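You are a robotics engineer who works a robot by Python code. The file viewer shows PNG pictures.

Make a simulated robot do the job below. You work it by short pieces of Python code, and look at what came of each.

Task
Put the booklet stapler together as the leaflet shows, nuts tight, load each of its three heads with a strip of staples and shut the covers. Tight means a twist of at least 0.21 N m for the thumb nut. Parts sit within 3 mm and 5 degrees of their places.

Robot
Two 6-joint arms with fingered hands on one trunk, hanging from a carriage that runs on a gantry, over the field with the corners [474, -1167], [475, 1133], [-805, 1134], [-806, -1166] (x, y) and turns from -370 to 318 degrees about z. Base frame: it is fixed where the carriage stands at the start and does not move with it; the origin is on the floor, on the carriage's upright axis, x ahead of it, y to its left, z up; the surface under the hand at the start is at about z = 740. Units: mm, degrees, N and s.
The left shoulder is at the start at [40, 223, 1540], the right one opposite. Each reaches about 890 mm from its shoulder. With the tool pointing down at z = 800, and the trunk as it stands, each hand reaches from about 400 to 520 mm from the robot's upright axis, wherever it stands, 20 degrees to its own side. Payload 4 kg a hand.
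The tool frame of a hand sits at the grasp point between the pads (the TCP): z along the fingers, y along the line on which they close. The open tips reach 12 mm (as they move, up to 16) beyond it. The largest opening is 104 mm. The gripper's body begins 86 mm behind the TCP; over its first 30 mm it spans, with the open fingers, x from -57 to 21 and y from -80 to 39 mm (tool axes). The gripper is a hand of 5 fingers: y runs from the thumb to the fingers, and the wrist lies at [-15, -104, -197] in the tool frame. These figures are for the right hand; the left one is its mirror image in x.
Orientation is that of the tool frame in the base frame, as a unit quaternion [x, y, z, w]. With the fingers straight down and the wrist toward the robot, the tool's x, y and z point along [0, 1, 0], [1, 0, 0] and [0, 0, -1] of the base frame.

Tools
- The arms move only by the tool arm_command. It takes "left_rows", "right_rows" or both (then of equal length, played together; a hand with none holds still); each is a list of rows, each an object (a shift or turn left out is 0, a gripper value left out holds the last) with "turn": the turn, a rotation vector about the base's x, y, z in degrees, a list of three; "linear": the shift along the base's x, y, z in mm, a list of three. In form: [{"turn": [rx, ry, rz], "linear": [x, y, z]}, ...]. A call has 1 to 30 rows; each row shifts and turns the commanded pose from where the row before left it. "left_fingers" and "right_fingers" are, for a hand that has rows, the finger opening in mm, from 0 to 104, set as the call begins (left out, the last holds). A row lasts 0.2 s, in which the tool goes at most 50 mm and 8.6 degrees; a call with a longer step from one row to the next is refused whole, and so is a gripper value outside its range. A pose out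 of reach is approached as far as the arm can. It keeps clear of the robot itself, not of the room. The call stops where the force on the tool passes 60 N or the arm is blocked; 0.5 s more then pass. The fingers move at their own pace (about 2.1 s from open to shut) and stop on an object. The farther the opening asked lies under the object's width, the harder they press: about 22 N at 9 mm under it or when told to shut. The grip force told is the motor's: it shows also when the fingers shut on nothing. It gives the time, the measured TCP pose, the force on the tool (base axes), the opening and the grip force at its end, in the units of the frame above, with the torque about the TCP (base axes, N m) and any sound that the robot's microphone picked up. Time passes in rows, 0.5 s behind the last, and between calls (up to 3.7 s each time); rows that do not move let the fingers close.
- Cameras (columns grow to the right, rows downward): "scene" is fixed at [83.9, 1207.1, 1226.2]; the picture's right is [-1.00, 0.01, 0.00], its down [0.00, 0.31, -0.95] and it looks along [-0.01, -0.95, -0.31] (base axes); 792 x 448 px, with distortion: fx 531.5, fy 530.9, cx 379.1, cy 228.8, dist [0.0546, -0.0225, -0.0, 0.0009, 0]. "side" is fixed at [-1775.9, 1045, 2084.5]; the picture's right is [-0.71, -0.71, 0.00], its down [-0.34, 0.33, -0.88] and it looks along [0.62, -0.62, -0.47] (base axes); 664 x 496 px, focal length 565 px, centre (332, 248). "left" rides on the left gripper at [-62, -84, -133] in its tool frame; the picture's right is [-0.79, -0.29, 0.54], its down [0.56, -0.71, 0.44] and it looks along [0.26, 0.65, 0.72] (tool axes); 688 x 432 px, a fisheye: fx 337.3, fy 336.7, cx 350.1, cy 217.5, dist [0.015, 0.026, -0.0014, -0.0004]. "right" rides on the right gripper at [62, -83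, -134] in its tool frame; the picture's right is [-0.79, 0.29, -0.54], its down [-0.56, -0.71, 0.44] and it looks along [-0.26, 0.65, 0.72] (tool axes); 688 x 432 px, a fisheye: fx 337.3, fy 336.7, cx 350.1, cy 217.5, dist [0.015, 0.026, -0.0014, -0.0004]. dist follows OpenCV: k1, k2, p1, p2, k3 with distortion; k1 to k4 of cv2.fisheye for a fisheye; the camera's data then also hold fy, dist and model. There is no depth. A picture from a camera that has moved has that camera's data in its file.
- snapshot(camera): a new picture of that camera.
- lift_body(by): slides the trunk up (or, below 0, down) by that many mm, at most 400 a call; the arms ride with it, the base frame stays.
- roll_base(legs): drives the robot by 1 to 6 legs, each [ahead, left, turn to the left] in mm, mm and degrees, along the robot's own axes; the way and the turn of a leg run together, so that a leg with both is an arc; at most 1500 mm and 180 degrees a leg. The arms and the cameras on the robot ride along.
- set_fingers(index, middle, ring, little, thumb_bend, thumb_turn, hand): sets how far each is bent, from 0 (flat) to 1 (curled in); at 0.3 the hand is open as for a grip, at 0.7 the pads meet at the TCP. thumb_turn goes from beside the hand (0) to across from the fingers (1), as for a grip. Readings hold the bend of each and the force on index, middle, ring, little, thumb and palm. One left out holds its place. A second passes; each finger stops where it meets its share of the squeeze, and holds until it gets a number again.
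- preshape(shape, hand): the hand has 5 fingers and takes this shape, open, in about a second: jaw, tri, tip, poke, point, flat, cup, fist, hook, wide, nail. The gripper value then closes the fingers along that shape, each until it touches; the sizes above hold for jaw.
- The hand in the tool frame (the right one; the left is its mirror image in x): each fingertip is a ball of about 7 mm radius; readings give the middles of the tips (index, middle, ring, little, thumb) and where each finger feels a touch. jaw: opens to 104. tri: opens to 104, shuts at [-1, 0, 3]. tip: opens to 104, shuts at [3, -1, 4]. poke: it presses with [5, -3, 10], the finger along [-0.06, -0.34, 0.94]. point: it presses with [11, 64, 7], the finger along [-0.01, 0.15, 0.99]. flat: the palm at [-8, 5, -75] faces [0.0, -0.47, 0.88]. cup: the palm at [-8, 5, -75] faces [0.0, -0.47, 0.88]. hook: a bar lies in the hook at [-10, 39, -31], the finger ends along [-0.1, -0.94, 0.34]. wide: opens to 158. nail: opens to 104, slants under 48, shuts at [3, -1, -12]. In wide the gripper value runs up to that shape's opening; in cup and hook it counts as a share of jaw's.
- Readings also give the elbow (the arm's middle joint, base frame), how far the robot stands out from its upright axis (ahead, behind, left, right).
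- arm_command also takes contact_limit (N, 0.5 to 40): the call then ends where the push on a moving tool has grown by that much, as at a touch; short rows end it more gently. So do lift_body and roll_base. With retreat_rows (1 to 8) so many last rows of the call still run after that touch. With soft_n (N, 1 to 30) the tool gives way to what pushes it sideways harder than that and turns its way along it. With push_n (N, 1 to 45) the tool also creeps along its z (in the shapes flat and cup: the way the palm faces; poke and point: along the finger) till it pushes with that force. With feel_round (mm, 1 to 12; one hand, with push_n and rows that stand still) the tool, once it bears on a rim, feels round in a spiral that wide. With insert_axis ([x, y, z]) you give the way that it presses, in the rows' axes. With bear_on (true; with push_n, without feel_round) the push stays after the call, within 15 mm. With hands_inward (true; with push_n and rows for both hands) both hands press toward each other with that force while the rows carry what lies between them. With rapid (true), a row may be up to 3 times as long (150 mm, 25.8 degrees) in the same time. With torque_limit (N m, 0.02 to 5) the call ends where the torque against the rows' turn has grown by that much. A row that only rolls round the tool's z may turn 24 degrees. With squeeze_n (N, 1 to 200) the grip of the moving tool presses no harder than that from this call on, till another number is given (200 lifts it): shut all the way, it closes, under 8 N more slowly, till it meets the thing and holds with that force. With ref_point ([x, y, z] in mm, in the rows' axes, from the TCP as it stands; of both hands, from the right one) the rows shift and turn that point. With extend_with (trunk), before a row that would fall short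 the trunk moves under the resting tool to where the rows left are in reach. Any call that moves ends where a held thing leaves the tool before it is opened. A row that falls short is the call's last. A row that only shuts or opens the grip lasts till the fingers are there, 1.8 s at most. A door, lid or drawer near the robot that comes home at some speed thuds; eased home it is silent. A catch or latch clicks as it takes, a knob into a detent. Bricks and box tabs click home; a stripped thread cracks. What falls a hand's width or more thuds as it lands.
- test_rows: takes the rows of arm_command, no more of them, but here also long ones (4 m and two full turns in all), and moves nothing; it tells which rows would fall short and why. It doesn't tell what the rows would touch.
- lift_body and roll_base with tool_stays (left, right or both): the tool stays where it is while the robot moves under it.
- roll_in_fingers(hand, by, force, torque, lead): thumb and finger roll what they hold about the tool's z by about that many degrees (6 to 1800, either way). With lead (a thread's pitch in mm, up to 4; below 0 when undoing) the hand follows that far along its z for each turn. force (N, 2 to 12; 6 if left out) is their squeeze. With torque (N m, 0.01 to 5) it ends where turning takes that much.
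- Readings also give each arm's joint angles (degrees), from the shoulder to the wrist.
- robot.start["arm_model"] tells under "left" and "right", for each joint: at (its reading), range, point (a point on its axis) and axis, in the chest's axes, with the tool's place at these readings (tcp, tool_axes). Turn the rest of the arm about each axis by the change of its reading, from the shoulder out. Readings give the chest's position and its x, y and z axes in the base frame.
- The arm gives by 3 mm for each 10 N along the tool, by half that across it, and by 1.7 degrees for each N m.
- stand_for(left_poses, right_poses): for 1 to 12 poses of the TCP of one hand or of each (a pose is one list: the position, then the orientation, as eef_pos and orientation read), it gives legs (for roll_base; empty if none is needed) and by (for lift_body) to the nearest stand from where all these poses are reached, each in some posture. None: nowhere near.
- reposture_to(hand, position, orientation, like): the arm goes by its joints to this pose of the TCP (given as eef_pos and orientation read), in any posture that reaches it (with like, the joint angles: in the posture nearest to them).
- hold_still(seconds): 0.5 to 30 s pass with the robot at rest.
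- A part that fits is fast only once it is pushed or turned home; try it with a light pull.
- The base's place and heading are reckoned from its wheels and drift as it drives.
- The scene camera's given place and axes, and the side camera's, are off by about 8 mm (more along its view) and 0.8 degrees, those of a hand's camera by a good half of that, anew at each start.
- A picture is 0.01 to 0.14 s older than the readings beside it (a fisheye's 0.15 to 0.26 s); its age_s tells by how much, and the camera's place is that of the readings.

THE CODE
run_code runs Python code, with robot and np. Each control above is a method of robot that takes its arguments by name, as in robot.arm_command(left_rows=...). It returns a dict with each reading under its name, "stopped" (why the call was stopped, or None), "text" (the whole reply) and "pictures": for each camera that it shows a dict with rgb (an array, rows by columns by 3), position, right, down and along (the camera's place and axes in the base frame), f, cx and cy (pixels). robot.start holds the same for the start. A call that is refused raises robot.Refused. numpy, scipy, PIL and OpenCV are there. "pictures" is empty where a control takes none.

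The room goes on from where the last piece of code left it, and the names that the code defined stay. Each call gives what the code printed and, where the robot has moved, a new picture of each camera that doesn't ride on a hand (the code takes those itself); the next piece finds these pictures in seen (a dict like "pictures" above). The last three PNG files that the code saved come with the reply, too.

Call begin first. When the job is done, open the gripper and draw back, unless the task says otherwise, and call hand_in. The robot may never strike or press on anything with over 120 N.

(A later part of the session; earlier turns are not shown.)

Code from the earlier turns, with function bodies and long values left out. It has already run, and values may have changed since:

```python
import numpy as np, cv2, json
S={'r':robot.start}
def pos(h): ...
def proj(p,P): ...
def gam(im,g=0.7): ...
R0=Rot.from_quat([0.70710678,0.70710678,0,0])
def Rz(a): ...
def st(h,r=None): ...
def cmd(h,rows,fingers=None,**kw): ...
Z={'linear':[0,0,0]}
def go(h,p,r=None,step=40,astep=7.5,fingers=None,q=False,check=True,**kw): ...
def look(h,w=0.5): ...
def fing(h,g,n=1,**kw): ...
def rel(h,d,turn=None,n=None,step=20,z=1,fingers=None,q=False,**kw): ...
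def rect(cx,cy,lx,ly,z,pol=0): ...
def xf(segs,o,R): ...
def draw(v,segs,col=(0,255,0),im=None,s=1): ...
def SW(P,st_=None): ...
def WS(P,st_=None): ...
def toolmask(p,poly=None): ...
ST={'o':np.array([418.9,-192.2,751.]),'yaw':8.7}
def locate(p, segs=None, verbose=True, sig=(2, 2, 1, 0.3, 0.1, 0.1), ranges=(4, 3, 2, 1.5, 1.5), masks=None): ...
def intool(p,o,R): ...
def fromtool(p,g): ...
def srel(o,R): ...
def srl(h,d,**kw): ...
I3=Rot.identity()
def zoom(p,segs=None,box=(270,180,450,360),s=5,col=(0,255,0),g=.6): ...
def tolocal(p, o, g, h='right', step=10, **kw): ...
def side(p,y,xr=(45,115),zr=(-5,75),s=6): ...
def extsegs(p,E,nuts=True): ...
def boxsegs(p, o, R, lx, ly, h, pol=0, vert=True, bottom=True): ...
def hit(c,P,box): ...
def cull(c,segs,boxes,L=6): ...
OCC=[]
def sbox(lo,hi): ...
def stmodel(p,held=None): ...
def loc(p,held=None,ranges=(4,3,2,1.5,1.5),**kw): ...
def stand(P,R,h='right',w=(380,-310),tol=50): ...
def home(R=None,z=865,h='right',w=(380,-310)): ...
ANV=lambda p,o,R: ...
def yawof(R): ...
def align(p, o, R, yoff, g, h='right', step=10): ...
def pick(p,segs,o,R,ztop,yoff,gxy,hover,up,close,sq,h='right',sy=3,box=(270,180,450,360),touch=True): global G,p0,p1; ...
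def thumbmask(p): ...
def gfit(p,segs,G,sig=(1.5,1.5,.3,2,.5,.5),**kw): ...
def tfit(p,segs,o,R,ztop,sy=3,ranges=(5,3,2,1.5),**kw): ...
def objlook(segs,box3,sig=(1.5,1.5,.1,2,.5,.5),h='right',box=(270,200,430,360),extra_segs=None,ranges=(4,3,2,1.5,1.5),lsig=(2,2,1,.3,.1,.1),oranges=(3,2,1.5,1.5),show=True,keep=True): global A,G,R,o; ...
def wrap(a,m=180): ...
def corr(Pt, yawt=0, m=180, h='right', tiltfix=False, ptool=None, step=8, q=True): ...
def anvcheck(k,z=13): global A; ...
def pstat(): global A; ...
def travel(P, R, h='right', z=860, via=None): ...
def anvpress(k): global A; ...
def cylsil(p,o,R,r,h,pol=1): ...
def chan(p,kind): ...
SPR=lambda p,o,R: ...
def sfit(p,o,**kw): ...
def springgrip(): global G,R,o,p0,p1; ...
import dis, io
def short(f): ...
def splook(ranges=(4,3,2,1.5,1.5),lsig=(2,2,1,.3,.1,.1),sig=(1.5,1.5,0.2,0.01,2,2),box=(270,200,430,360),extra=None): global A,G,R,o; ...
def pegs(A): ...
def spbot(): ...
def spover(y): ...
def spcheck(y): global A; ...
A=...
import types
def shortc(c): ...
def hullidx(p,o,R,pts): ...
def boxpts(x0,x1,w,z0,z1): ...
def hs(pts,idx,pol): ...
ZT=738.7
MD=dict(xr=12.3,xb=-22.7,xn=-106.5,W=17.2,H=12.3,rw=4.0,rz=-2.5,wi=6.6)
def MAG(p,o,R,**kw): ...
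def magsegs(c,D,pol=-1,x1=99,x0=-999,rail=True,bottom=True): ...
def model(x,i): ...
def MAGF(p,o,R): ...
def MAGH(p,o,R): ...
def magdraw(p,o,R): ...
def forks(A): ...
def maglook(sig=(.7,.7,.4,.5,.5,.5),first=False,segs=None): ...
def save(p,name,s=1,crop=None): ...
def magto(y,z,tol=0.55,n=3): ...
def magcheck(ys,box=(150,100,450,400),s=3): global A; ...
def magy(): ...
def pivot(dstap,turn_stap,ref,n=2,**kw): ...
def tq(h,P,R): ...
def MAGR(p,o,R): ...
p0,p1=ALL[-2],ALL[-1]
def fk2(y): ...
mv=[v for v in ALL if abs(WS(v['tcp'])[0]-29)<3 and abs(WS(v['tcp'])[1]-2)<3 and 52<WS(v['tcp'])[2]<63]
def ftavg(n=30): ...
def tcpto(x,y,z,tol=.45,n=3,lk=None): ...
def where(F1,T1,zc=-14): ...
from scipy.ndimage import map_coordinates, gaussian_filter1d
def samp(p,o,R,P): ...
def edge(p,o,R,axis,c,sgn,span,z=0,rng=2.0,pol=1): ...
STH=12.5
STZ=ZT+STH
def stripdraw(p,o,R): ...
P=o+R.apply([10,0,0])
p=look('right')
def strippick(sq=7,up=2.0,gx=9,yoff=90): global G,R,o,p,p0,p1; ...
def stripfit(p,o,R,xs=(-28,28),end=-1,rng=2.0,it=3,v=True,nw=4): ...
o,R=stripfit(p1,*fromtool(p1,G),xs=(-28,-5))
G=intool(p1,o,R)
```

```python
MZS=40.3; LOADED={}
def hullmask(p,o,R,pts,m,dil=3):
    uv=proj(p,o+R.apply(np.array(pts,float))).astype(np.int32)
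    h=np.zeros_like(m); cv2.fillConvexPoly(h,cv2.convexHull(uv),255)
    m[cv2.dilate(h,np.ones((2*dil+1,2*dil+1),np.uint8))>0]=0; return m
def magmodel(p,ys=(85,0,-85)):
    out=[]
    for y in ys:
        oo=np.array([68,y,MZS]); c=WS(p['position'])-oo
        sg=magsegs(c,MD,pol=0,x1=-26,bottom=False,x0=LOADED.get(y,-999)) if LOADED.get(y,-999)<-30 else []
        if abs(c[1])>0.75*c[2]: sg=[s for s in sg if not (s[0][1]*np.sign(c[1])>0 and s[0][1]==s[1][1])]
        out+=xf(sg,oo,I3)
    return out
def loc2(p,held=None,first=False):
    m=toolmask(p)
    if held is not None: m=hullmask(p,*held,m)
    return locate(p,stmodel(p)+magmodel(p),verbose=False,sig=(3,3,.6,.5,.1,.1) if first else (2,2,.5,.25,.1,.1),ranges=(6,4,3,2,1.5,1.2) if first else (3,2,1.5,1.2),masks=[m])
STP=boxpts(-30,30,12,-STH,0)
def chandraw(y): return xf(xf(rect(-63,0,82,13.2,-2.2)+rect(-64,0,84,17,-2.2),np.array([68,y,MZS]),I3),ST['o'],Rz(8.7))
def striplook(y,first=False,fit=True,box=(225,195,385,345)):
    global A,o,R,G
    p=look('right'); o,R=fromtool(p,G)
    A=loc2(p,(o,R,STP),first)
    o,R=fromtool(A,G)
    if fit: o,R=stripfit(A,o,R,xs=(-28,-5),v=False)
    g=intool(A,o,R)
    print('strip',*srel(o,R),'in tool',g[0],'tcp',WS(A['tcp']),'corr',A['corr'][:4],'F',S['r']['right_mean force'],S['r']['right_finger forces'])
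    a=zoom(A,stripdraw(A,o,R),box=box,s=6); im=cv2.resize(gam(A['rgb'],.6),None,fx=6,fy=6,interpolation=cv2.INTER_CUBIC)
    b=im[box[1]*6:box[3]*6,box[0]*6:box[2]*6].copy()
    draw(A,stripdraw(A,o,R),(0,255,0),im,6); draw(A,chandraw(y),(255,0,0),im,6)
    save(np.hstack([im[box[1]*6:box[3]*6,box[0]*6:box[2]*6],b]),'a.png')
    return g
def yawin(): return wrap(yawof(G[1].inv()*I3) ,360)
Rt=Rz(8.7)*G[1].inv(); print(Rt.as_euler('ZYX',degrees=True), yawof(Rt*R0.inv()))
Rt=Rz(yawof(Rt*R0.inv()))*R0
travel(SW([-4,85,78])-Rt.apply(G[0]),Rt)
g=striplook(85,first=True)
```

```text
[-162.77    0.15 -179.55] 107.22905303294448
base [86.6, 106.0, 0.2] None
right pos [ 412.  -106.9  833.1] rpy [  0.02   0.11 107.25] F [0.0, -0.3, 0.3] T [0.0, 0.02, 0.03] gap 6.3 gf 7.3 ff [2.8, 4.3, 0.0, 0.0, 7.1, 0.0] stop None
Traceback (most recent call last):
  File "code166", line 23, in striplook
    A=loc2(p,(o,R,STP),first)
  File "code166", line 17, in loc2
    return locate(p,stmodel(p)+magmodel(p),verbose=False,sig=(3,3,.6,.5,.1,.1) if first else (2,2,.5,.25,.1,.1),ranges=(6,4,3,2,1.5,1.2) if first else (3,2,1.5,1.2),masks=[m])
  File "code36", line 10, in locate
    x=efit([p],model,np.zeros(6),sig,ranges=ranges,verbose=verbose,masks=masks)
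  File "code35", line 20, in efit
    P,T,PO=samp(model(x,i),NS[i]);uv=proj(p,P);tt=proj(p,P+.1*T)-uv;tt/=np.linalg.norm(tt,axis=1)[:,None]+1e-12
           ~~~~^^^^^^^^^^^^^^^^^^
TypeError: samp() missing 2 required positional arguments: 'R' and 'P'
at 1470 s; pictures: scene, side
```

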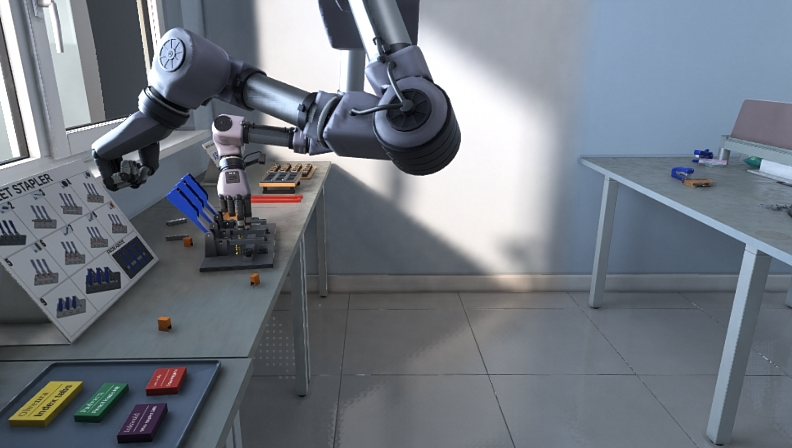

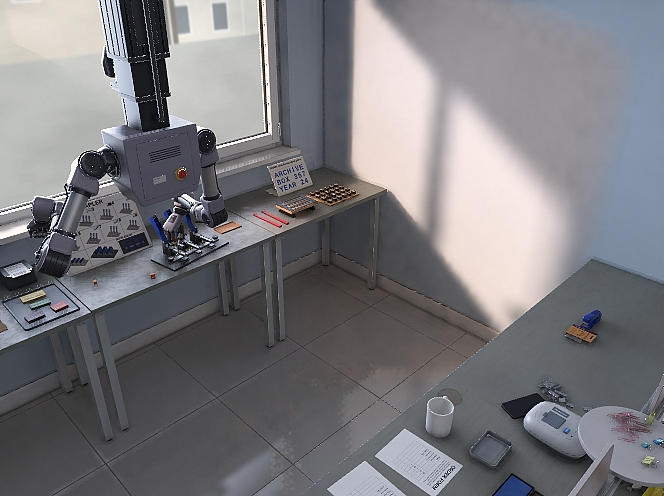

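```python
lsamp=samp
import builtins
def names(c):
    s=set(c.co_names)
    for k in c.co_consts:
        if isinstance(k,types.CodeType): s|=names(k)
    return s
for n,f in list(globals().items()):
    if isinstance(f,types.FunctionType) and f.__code__.co_filename.startswith('code') and int(f.__code__.co_filename[4:])<90:
        hit=names(f.__code__)&{'edge','samp','where','pivot','hs','forks','tq','short','pegs','use','keys','model','ok','CC','PP','VV','IDX','D0','M0','GL','GV','T0','F0','F1','T1','LS','MD','MZ','ZT','BV','SV','b','x','d','g','t','a','T','P','mv'}
        gl={i.argval for i in dis.get_instructions(f) if i.opname=='LOAD_GLOBAL'}
        if hit&gl or 'samp' in hit or 'edge' in hit: print(n,hit&gl,hit&{'samp','edge'})
def samp(segs,ns):
    P=[];T=[];PO=[]
    for (a,b,pol),n in zip(segs,ns):
        a=np.asarray(a,float); b=np.asarray(b,float); t=(np.arange(n)+.5)/n
        P.append(a+t[:,None]*(b-a)); T.append(np.tile((b-a)/(np.linalg.norm(b-a)+1e-12),(n,1))); PO.append(np.full(n,pol))
    return np.vstack(P),np.vstack(T),np.concatenate(PO)
def edge(p,o,R,axis,c,sgn,span,z=0,rng=2.0,pol=1):
    t=np.arange(c-rng-1,c+rng+1.01,.1); u=np.arange(span[0],span[1],.3)
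    T,U=np.meshgrid(t,u); P=np.stack([T,U,T*0+z] if axis==0 else [U,T,T*0+z],-1)
    I=lsamp(p,o,R,P).mean(0); g=-sgn*pol*gaussian_filter1d(I,2.5,order=1)*10
    m=np.abs(t-c)<=rng; j=np.argmax(np.where(m,g,-1e9))
    return t[j],g[j]
print(WS(loc(mv[1],sig=(2,2,.5,.25,.1,.1))['tcp']),'was 28.36 2.69 54.44 (with fewer occluders)')
g=striplook(85,first=True)
```

```text
efit {'samp'} {'samp'}
Traceback (most recent call last):
  File "code167", line 25, in <module>
    print(WS(loc(mv[1],sig=(2,2,.5,.25,.1,.1))['tcp']),'was 28.36 2.69 54.44 (with fewer occluders)')
             ~~~^^^^^^^^^^^^^^^^^^^^^^^^^^^^^^
  File "code72", line 38, in loc
    return locate(p,stmodel(p,held),ranges=ranges,verbose=False,**kw)
                    ~~~~~~~^^^^^^^^
  File "code72", line 34, in stmodel
    out=cull(c,s+e,bx+nb)
  File "code72", line 13, in cull
    for bx in boxes: h|=hit(c,P,bx)
                        ~~~^^^^^^^^
TypeError: 'set' object is not callable
at 1470 s; pictures: none, as the robot has not moved
```

```python
print(OCC[0]); shortc(sbox.__code__); shortc(cull.__code__); shortc(stmodel.__code__)
def _gl(c):
    s={i.argval for i in dis.get_instructions(c) if i.opname=='LOAD_GLOBAL'}
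    for k in c.co_consts:
        if isinstance(k,types.CodeType): s|=_gl(k)
    return s
USED=set()
for _n,_f in list(globals().items()):
    if isinstance(_f,types.FunctionType) and _f.__code__.co_filename.startswith('code'): USED|=_gl(_f.__code__)
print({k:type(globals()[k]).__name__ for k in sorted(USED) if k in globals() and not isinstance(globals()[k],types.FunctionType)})
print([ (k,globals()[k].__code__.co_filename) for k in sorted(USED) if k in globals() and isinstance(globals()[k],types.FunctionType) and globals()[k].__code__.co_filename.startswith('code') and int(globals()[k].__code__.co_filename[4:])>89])
```

```text
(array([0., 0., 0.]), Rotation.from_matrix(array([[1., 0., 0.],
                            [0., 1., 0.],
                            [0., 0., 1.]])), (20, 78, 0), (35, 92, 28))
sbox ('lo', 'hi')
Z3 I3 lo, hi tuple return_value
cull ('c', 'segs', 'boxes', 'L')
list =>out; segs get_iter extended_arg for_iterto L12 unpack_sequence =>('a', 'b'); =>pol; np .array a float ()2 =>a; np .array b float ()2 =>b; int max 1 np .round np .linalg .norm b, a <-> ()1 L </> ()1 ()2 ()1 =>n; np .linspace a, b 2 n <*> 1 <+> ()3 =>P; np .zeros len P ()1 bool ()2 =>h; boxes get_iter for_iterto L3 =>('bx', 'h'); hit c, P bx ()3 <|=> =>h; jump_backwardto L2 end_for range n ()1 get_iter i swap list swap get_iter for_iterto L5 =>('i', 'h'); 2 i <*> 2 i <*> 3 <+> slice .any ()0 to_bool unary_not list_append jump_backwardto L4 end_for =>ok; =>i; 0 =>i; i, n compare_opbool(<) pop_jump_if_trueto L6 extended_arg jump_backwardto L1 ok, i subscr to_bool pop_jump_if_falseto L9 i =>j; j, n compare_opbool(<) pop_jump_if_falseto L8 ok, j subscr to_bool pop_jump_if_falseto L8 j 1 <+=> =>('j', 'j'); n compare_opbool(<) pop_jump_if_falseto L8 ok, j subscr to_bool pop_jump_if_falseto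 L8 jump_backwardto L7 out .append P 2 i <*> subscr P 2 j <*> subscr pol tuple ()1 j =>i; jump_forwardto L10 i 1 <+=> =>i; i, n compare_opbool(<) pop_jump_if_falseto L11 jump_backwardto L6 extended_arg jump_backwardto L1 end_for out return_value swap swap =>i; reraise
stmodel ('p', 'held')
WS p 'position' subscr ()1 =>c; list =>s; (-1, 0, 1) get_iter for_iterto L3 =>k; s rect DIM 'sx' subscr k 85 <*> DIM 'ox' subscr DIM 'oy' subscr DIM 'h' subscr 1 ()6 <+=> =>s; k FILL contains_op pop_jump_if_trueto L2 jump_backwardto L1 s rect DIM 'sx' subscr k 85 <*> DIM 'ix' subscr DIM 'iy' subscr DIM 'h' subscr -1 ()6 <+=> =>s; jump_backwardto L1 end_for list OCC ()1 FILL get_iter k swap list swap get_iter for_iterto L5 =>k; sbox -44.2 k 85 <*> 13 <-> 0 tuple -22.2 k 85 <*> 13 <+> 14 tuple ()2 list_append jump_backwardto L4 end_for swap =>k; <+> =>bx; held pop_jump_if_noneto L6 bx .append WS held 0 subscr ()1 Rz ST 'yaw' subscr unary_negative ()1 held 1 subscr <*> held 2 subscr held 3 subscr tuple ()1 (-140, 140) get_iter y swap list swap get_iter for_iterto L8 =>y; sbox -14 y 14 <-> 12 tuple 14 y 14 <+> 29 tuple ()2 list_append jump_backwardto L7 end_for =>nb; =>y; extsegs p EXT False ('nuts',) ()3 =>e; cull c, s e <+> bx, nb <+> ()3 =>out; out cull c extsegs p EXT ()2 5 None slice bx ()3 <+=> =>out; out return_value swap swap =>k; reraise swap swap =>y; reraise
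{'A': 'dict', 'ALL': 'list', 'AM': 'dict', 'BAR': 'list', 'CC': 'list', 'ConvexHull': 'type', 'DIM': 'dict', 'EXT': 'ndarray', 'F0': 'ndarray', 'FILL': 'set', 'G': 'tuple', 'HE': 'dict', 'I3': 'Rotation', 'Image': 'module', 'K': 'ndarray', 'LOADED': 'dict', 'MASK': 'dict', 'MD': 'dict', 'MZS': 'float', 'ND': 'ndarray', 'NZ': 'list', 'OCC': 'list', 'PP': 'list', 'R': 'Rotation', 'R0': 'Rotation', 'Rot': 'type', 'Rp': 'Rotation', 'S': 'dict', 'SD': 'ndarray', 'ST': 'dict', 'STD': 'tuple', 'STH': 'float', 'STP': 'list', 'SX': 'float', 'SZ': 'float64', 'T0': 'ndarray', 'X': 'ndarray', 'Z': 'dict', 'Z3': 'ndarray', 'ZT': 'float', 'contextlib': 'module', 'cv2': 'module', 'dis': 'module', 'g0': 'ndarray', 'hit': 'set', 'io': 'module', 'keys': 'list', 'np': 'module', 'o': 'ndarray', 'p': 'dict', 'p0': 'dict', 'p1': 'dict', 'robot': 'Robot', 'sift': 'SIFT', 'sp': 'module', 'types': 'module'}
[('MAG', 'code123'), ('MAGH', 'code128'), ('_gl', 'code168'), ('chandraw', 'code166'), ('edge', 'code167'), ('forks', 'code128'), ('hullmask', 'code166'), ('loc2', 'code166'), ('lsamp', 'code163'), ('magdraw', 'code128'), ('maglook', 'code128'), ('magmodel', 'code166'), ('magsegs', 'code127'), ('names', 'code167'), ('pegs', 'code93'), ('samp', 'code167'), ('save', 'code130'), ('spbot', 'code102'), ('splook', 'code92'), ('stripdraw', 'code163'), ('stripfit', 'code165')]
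at 1470 s; pictures: none, as the robot has not moved
```

```python
def hit(c,P,bx):
    bo,bR,lo,hi=bx; Ri=bR.inv(); c=Ri.apply(np.asarray(c,float)-bo); P=Ri.apply(np.asarray(P,float)-bo)
    d=c-P; d[np.abs(d)<1e-9]=1e-9; t1=(np.asarray(lo,float)-P)/d; t2=(np.asarray(hi,float)-P)/d
    tn=np.minimum(t1,t2).max(1); tf=np.maximum(t1,t2).min(1)
    return (tf>np.maximum(tn,0.004))&(tn<1)
print(WS(loc(mv[1],sig=(2,2,.5,.25,.1,.1))['tcp']),'was 28.36 2.69 54.44 (with fewer occluders)')
g=striplook(85,first=True)
```

```text
[28.41  2.7  53.99] was 28.36 2.69 54.44 (with fewer occluders)
strip [-0.55 84.83 79.08] [1.83 0.17 0.02] in tool [ 9.38 -0.78  2.68] tcp [ 8.6  87.04 81.75] corr [-2.74 -1.73  0.34 -0.12] F [0.16, -0.12, -0.31] [2.8, 4.3, 0.0, 0.0, 7.0, 0.0]
at 1470 s; pictures: scene, side, a.png
```

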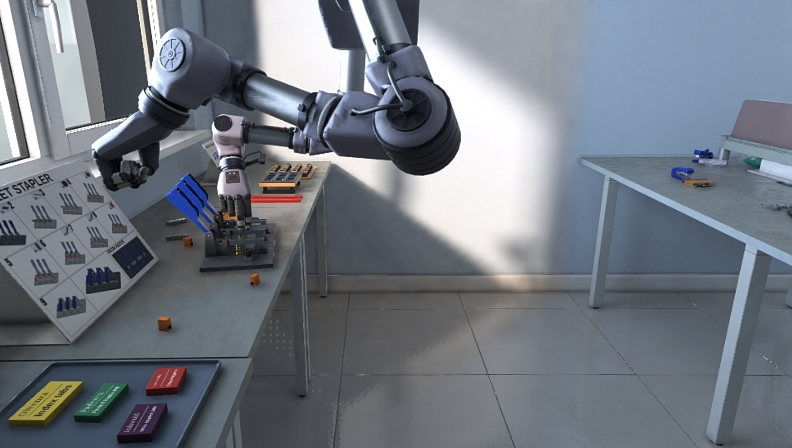

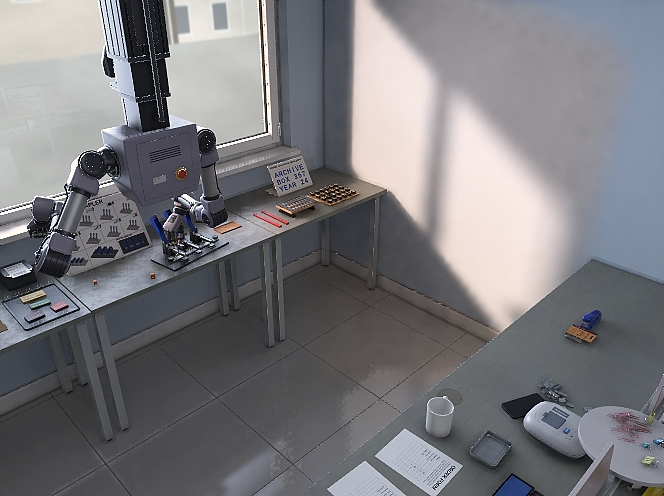

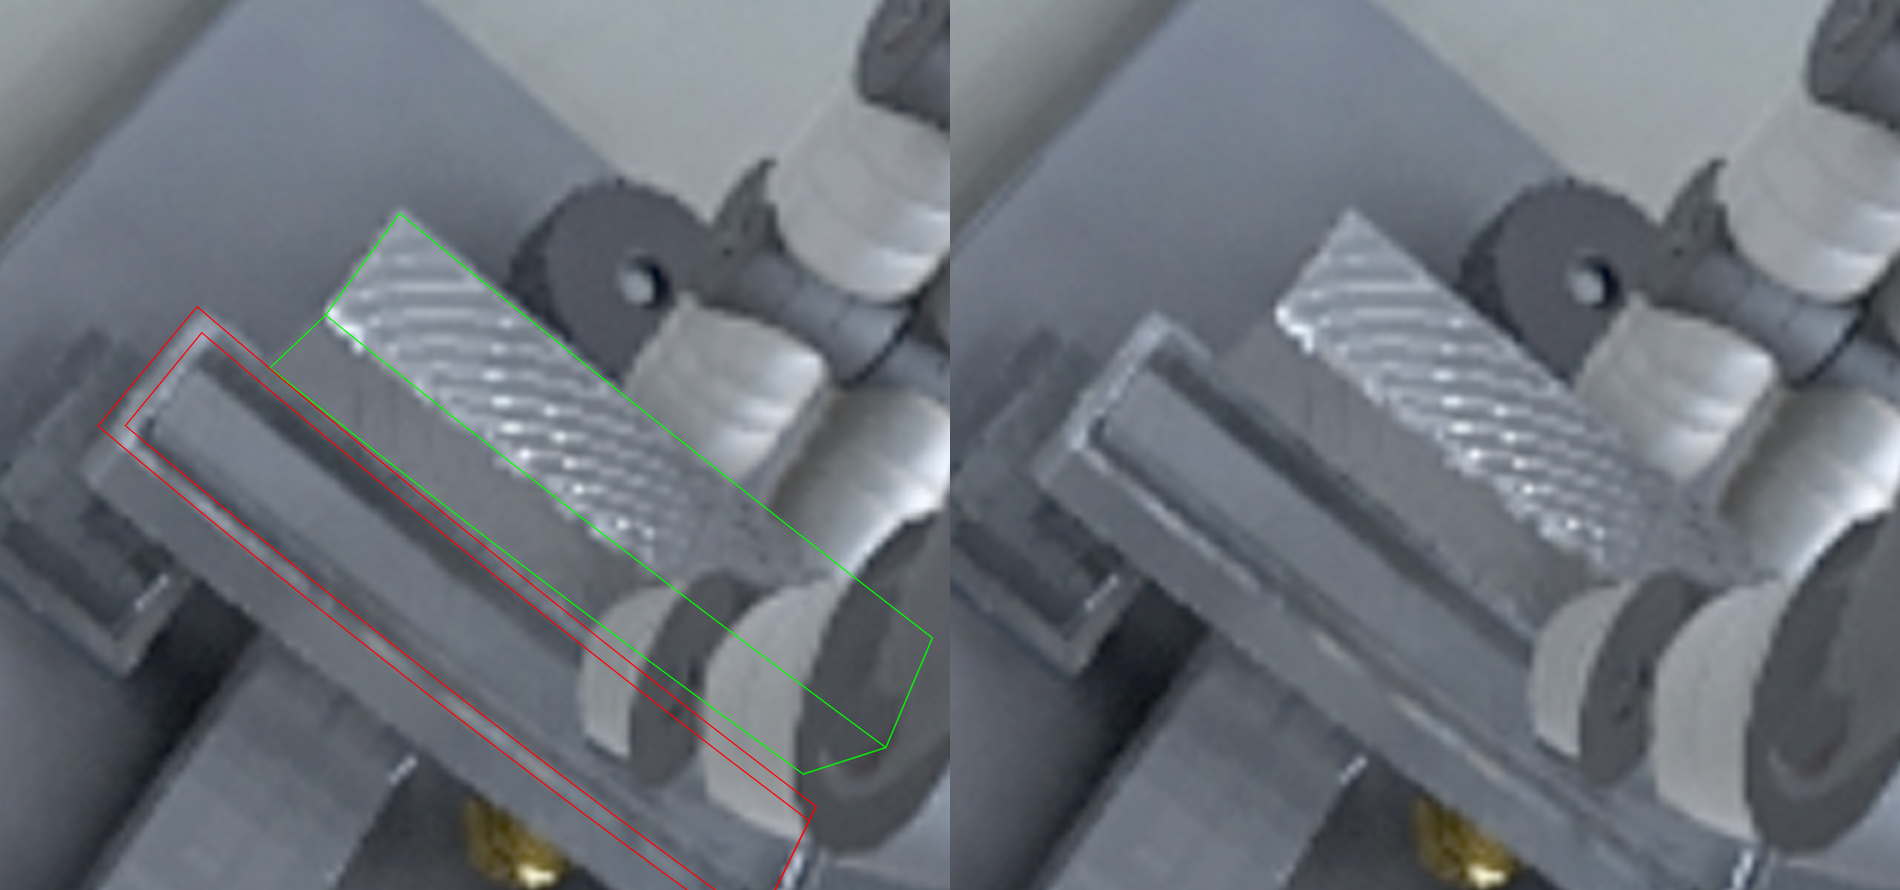

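```python
G=g
corr([-2.5,85,53.5],0,360)
g=striplook(85)
for i in range(3):
    t=WS(o); yw=srel(o,R)[1][0]
    if abs(t[1]-85)<.35 and abs(yw)<.6 and abs(t[0]+2.5)<1: break
    corr([-2.5,85,t[2]],0,360); g=striplook(85)
```

```text
strip [-4.52 85.66 53.91] [1.04 0.22 0.24] in tool [ 9.32 -0.33  2.68] tcp [ 4.7  87.11 56.58] corr [-1.57 -0.12  0.12 -0.02] F [-0.31, -0.34, -0.01] [2.8, 4.3, 0.0, 0.0, 7.1, 0.1]
strip [-2.16 84.29 53.63] [-0.21  0.2   0.26] in tool [ 9.33 -0.41  2.68] tcp [ 7.08 85.65 56.3 ] corr [-0.34 -0.84  0.99  0.08] F [-0.14, 0.23, -0.46] [2.7, 4.2, 0.1, 0.1, 7.2, 0.0]
strip [-3.02 85.59 53.62] [-0.01  0.21  0.27] in tool [ 9.33 -0.36  2.68] tcp [ 6.22 86.9  56.29] corr [-1.4  -1.25  0.81  0.07] F [-0.28, 0.07, -0.22] [2.9, 4.3, 0.0, 0.1, 7.1, 0.0]
strip [-2.15 84.34 53.6 ] [-0.07  0.23  0.25] in tool [ 9.33 -0.37  2.68] tcp [ 7.1  85.66 56.26] corr [-1.46 -0.05  0.64  0.06] F [0.03, 0.47, -0.29] [2.8, 4.3, 0.0, 0.0, 7.1, 0.0]
at 1475 s; pictures: scene, side, a.png
```

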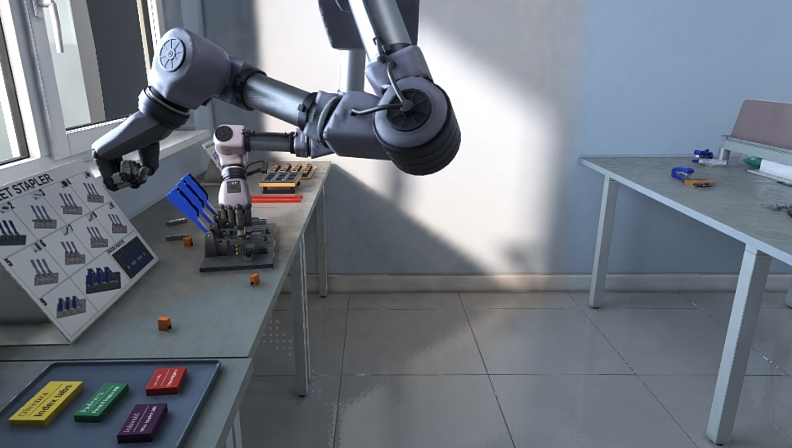

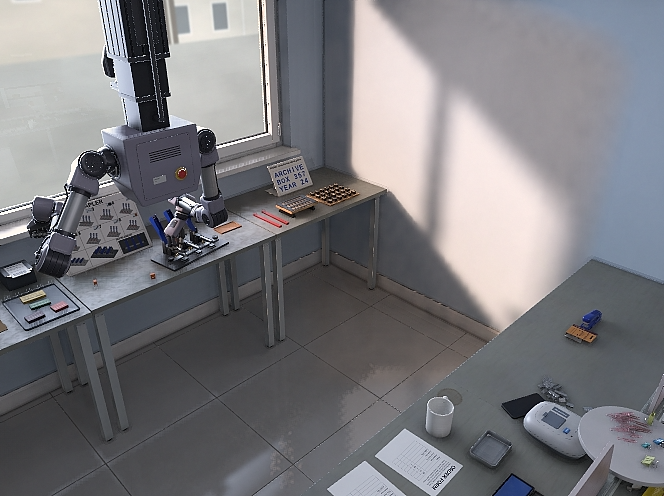

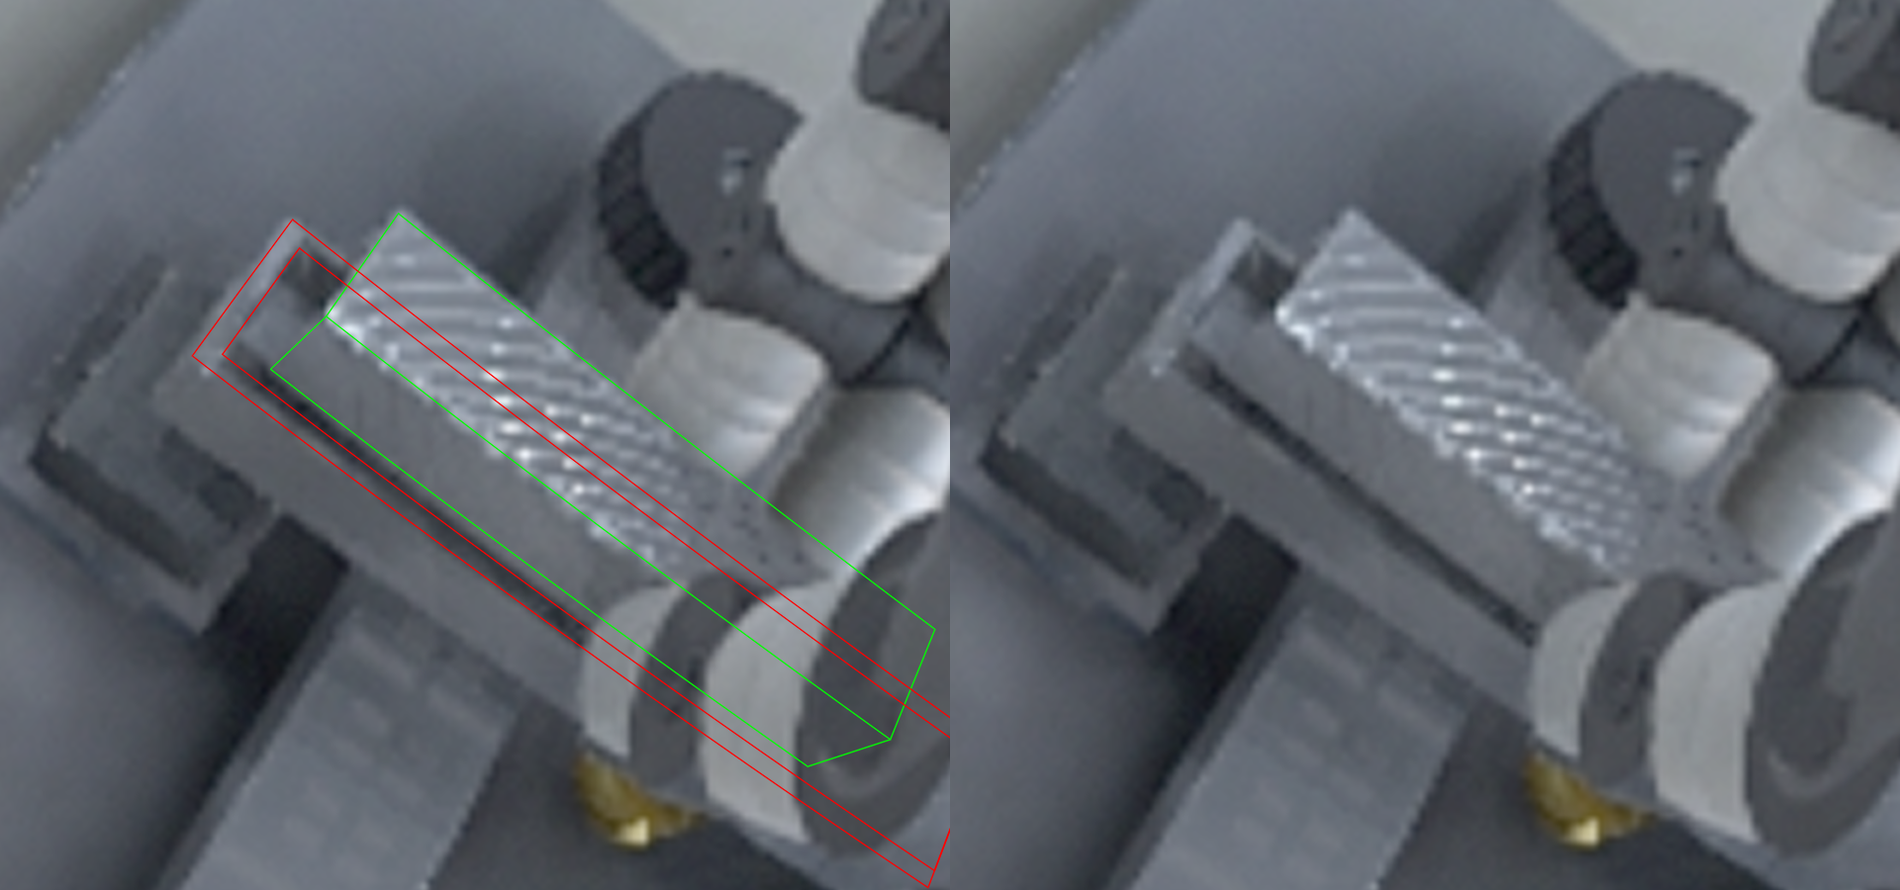

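```python
G=g
srl('right',[-0.4,0.5,-10],n=10,contact_limit=1.5)
g=striplook(85)
```

```text
>> stopped in row 5 (right hand): the force on the tool changed by as much as was asked; the commanded pose now lies on the row's line, as far along as the tool got
right pos [ 412.2 -106.3  804.6] rpy [  0.01   0.11 104.59] F [0.1, 1.6, 1.1] T [0.03, -0.02, 0.02] gap 8.4 gf 6.6 ff [2.5, 6.0, 0.1, 0.0, 7.2, 0.0] stop stopped in row 5 (right hand): the force on the tool changed by as much as was asked; the commanded pose now lies on the row's line, as far along as the tool got
strip [-1.91 84.03 50.18] [-0.72  0.21  0.27] in tool [ 9.17 -0.73  2.68] tcp [ 7.14 85.7  52.86] corr [-0.79  0.01  0.74  0.06] F [-0.12, 1.26, 0.59] [2.5, 6.1, 0.0, 0.0, 6.9, 0.0]
at 1477 s; pictures: scene, side, a.png
```

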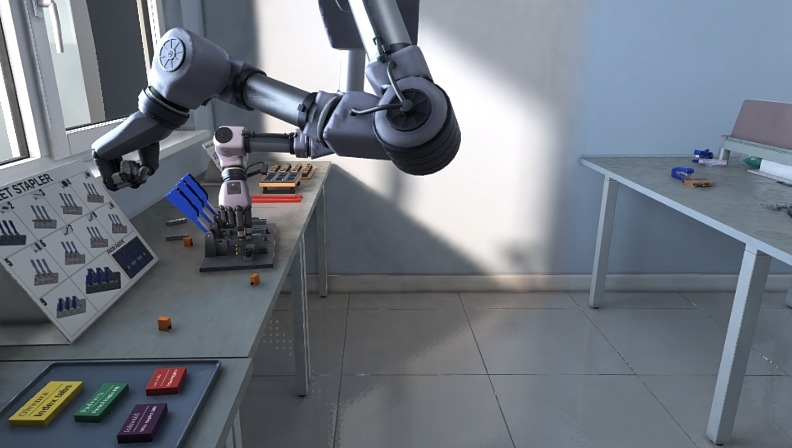

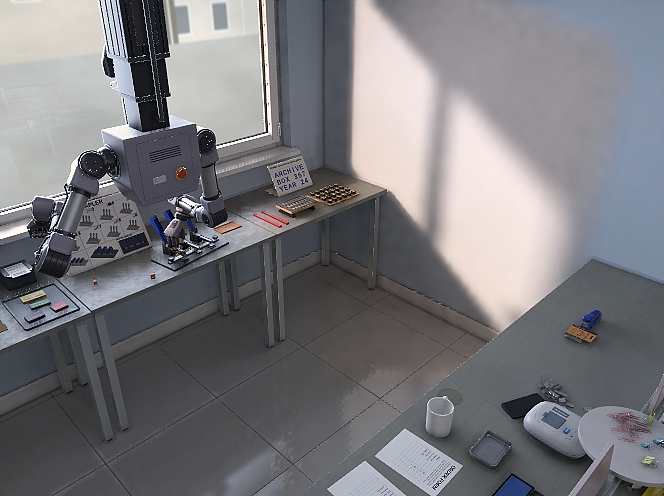

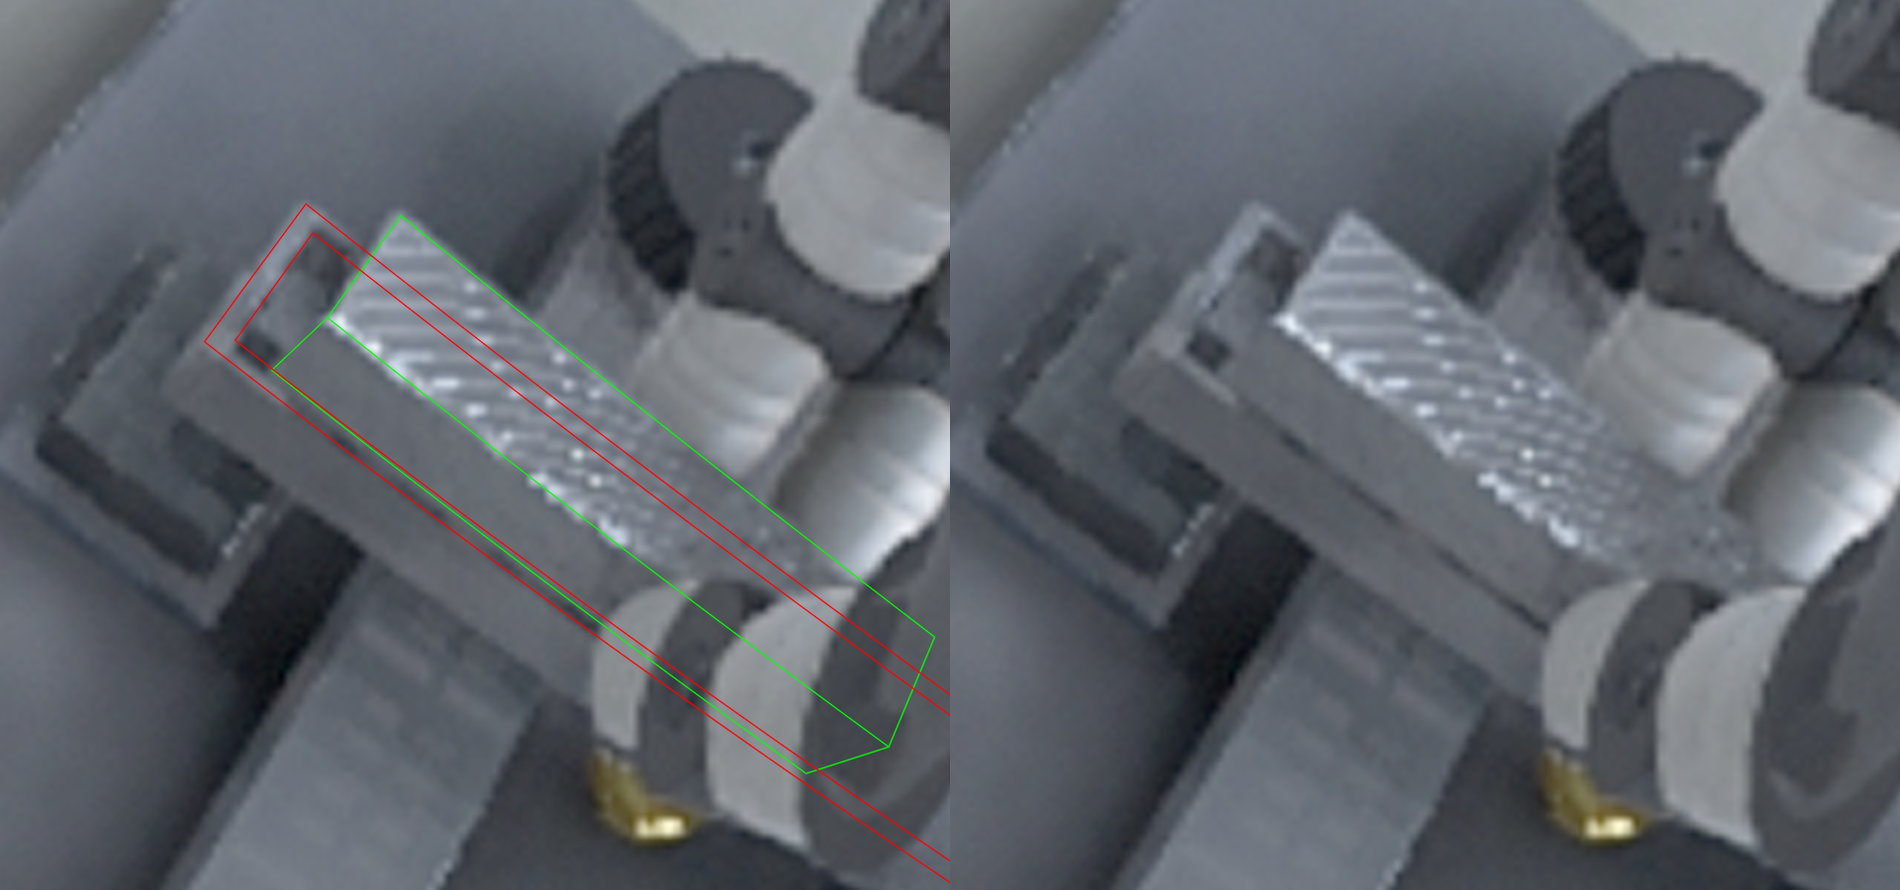

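```python
d=Rz(8.7).apply([0,0.9,0])
cmd('right',[{'linear':list(d/3)}]*3+[Z]*8,push_n=1.5)
g=striplook(85)
```

```text
strip [-2.23 84.36 49.81] [-0.22  0.22  0.28] in tool [ 9.57 -0.76  2.68] tcp [ 7.21 86.1  52.48] corr [-0.8   0.1   0.72  0.04] F [-0.31, -0.08, 3.01] [2.5, 7.6, 0.0, 0.0, 7.3, 0.0]
at 1480 s; pictures: scene, side, a.png
```

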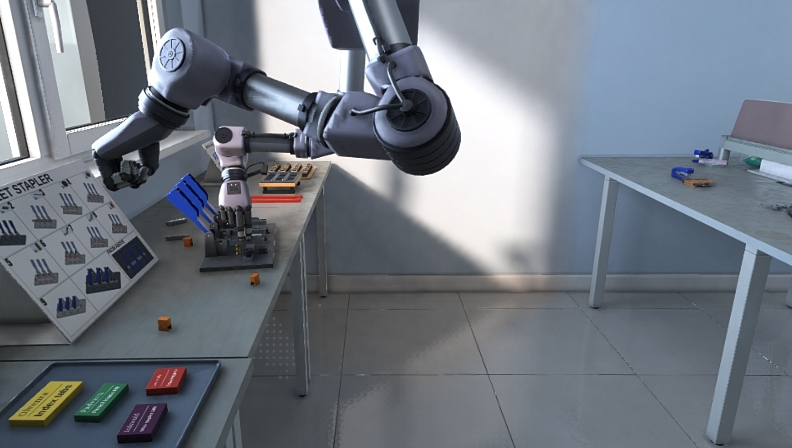

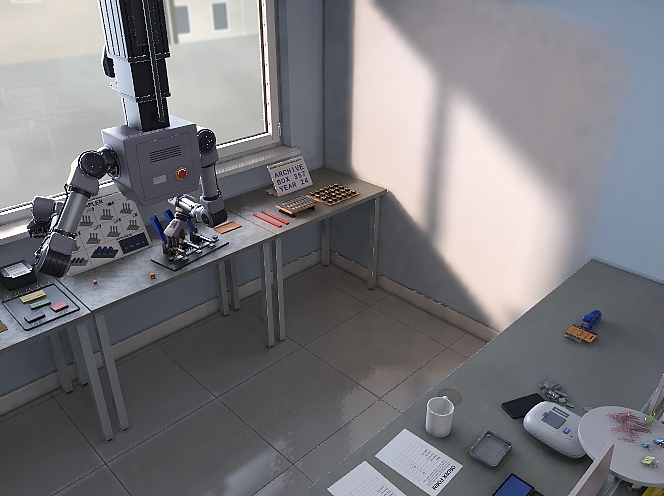

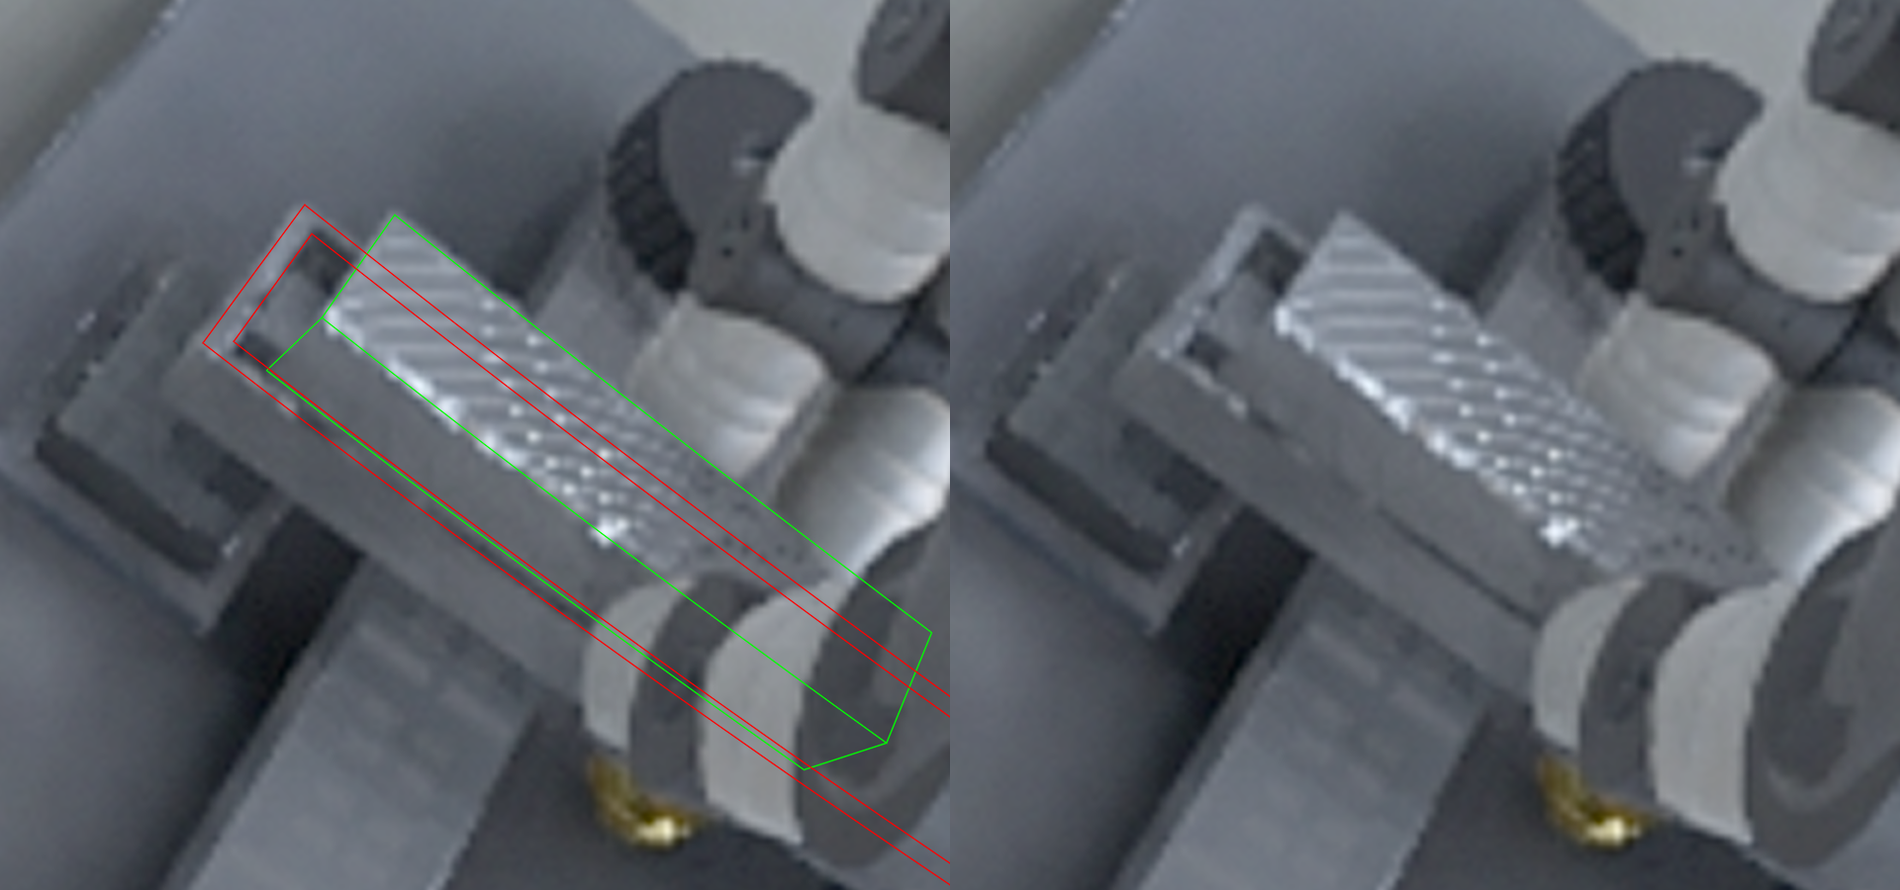

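```python
srl('right',[0,0,8],n=4,q=True)
srl('right',[0,0,25],n=3,q=True)
g=striplook(85); G=g
travel([455,75,785],Rt)
p=look('right'); save(gam(p['rgb']),'b.png')
```

```text
strip [-1.97 84.63 81.41] [-1.54  0.12  0.05] in tool [ 9.66 -0.61  2.68] tcp [ 7.57 86.24 84.09] corr [-1.14 -0.2   1.11  0.03] F [-0.03, -0.14, 0.1] [2.8, 4.3, 0.1, 0.0, 7.1, 0.1]
base [87.5, 284.7, -0.1] None
right pos [457.1  74.1 783.8] rpy [  0.23  -0.03 107.02] F [0.1, 0.0, 0.2] T [0.05, 0.02, -0.01] gap 8.3 gf 6.9 ff [3.2, 4.4, 0.0, 0.1, 7.6, 0.0] stop None
at 1489 s; pictures: scene, side, a.png, b.png
```

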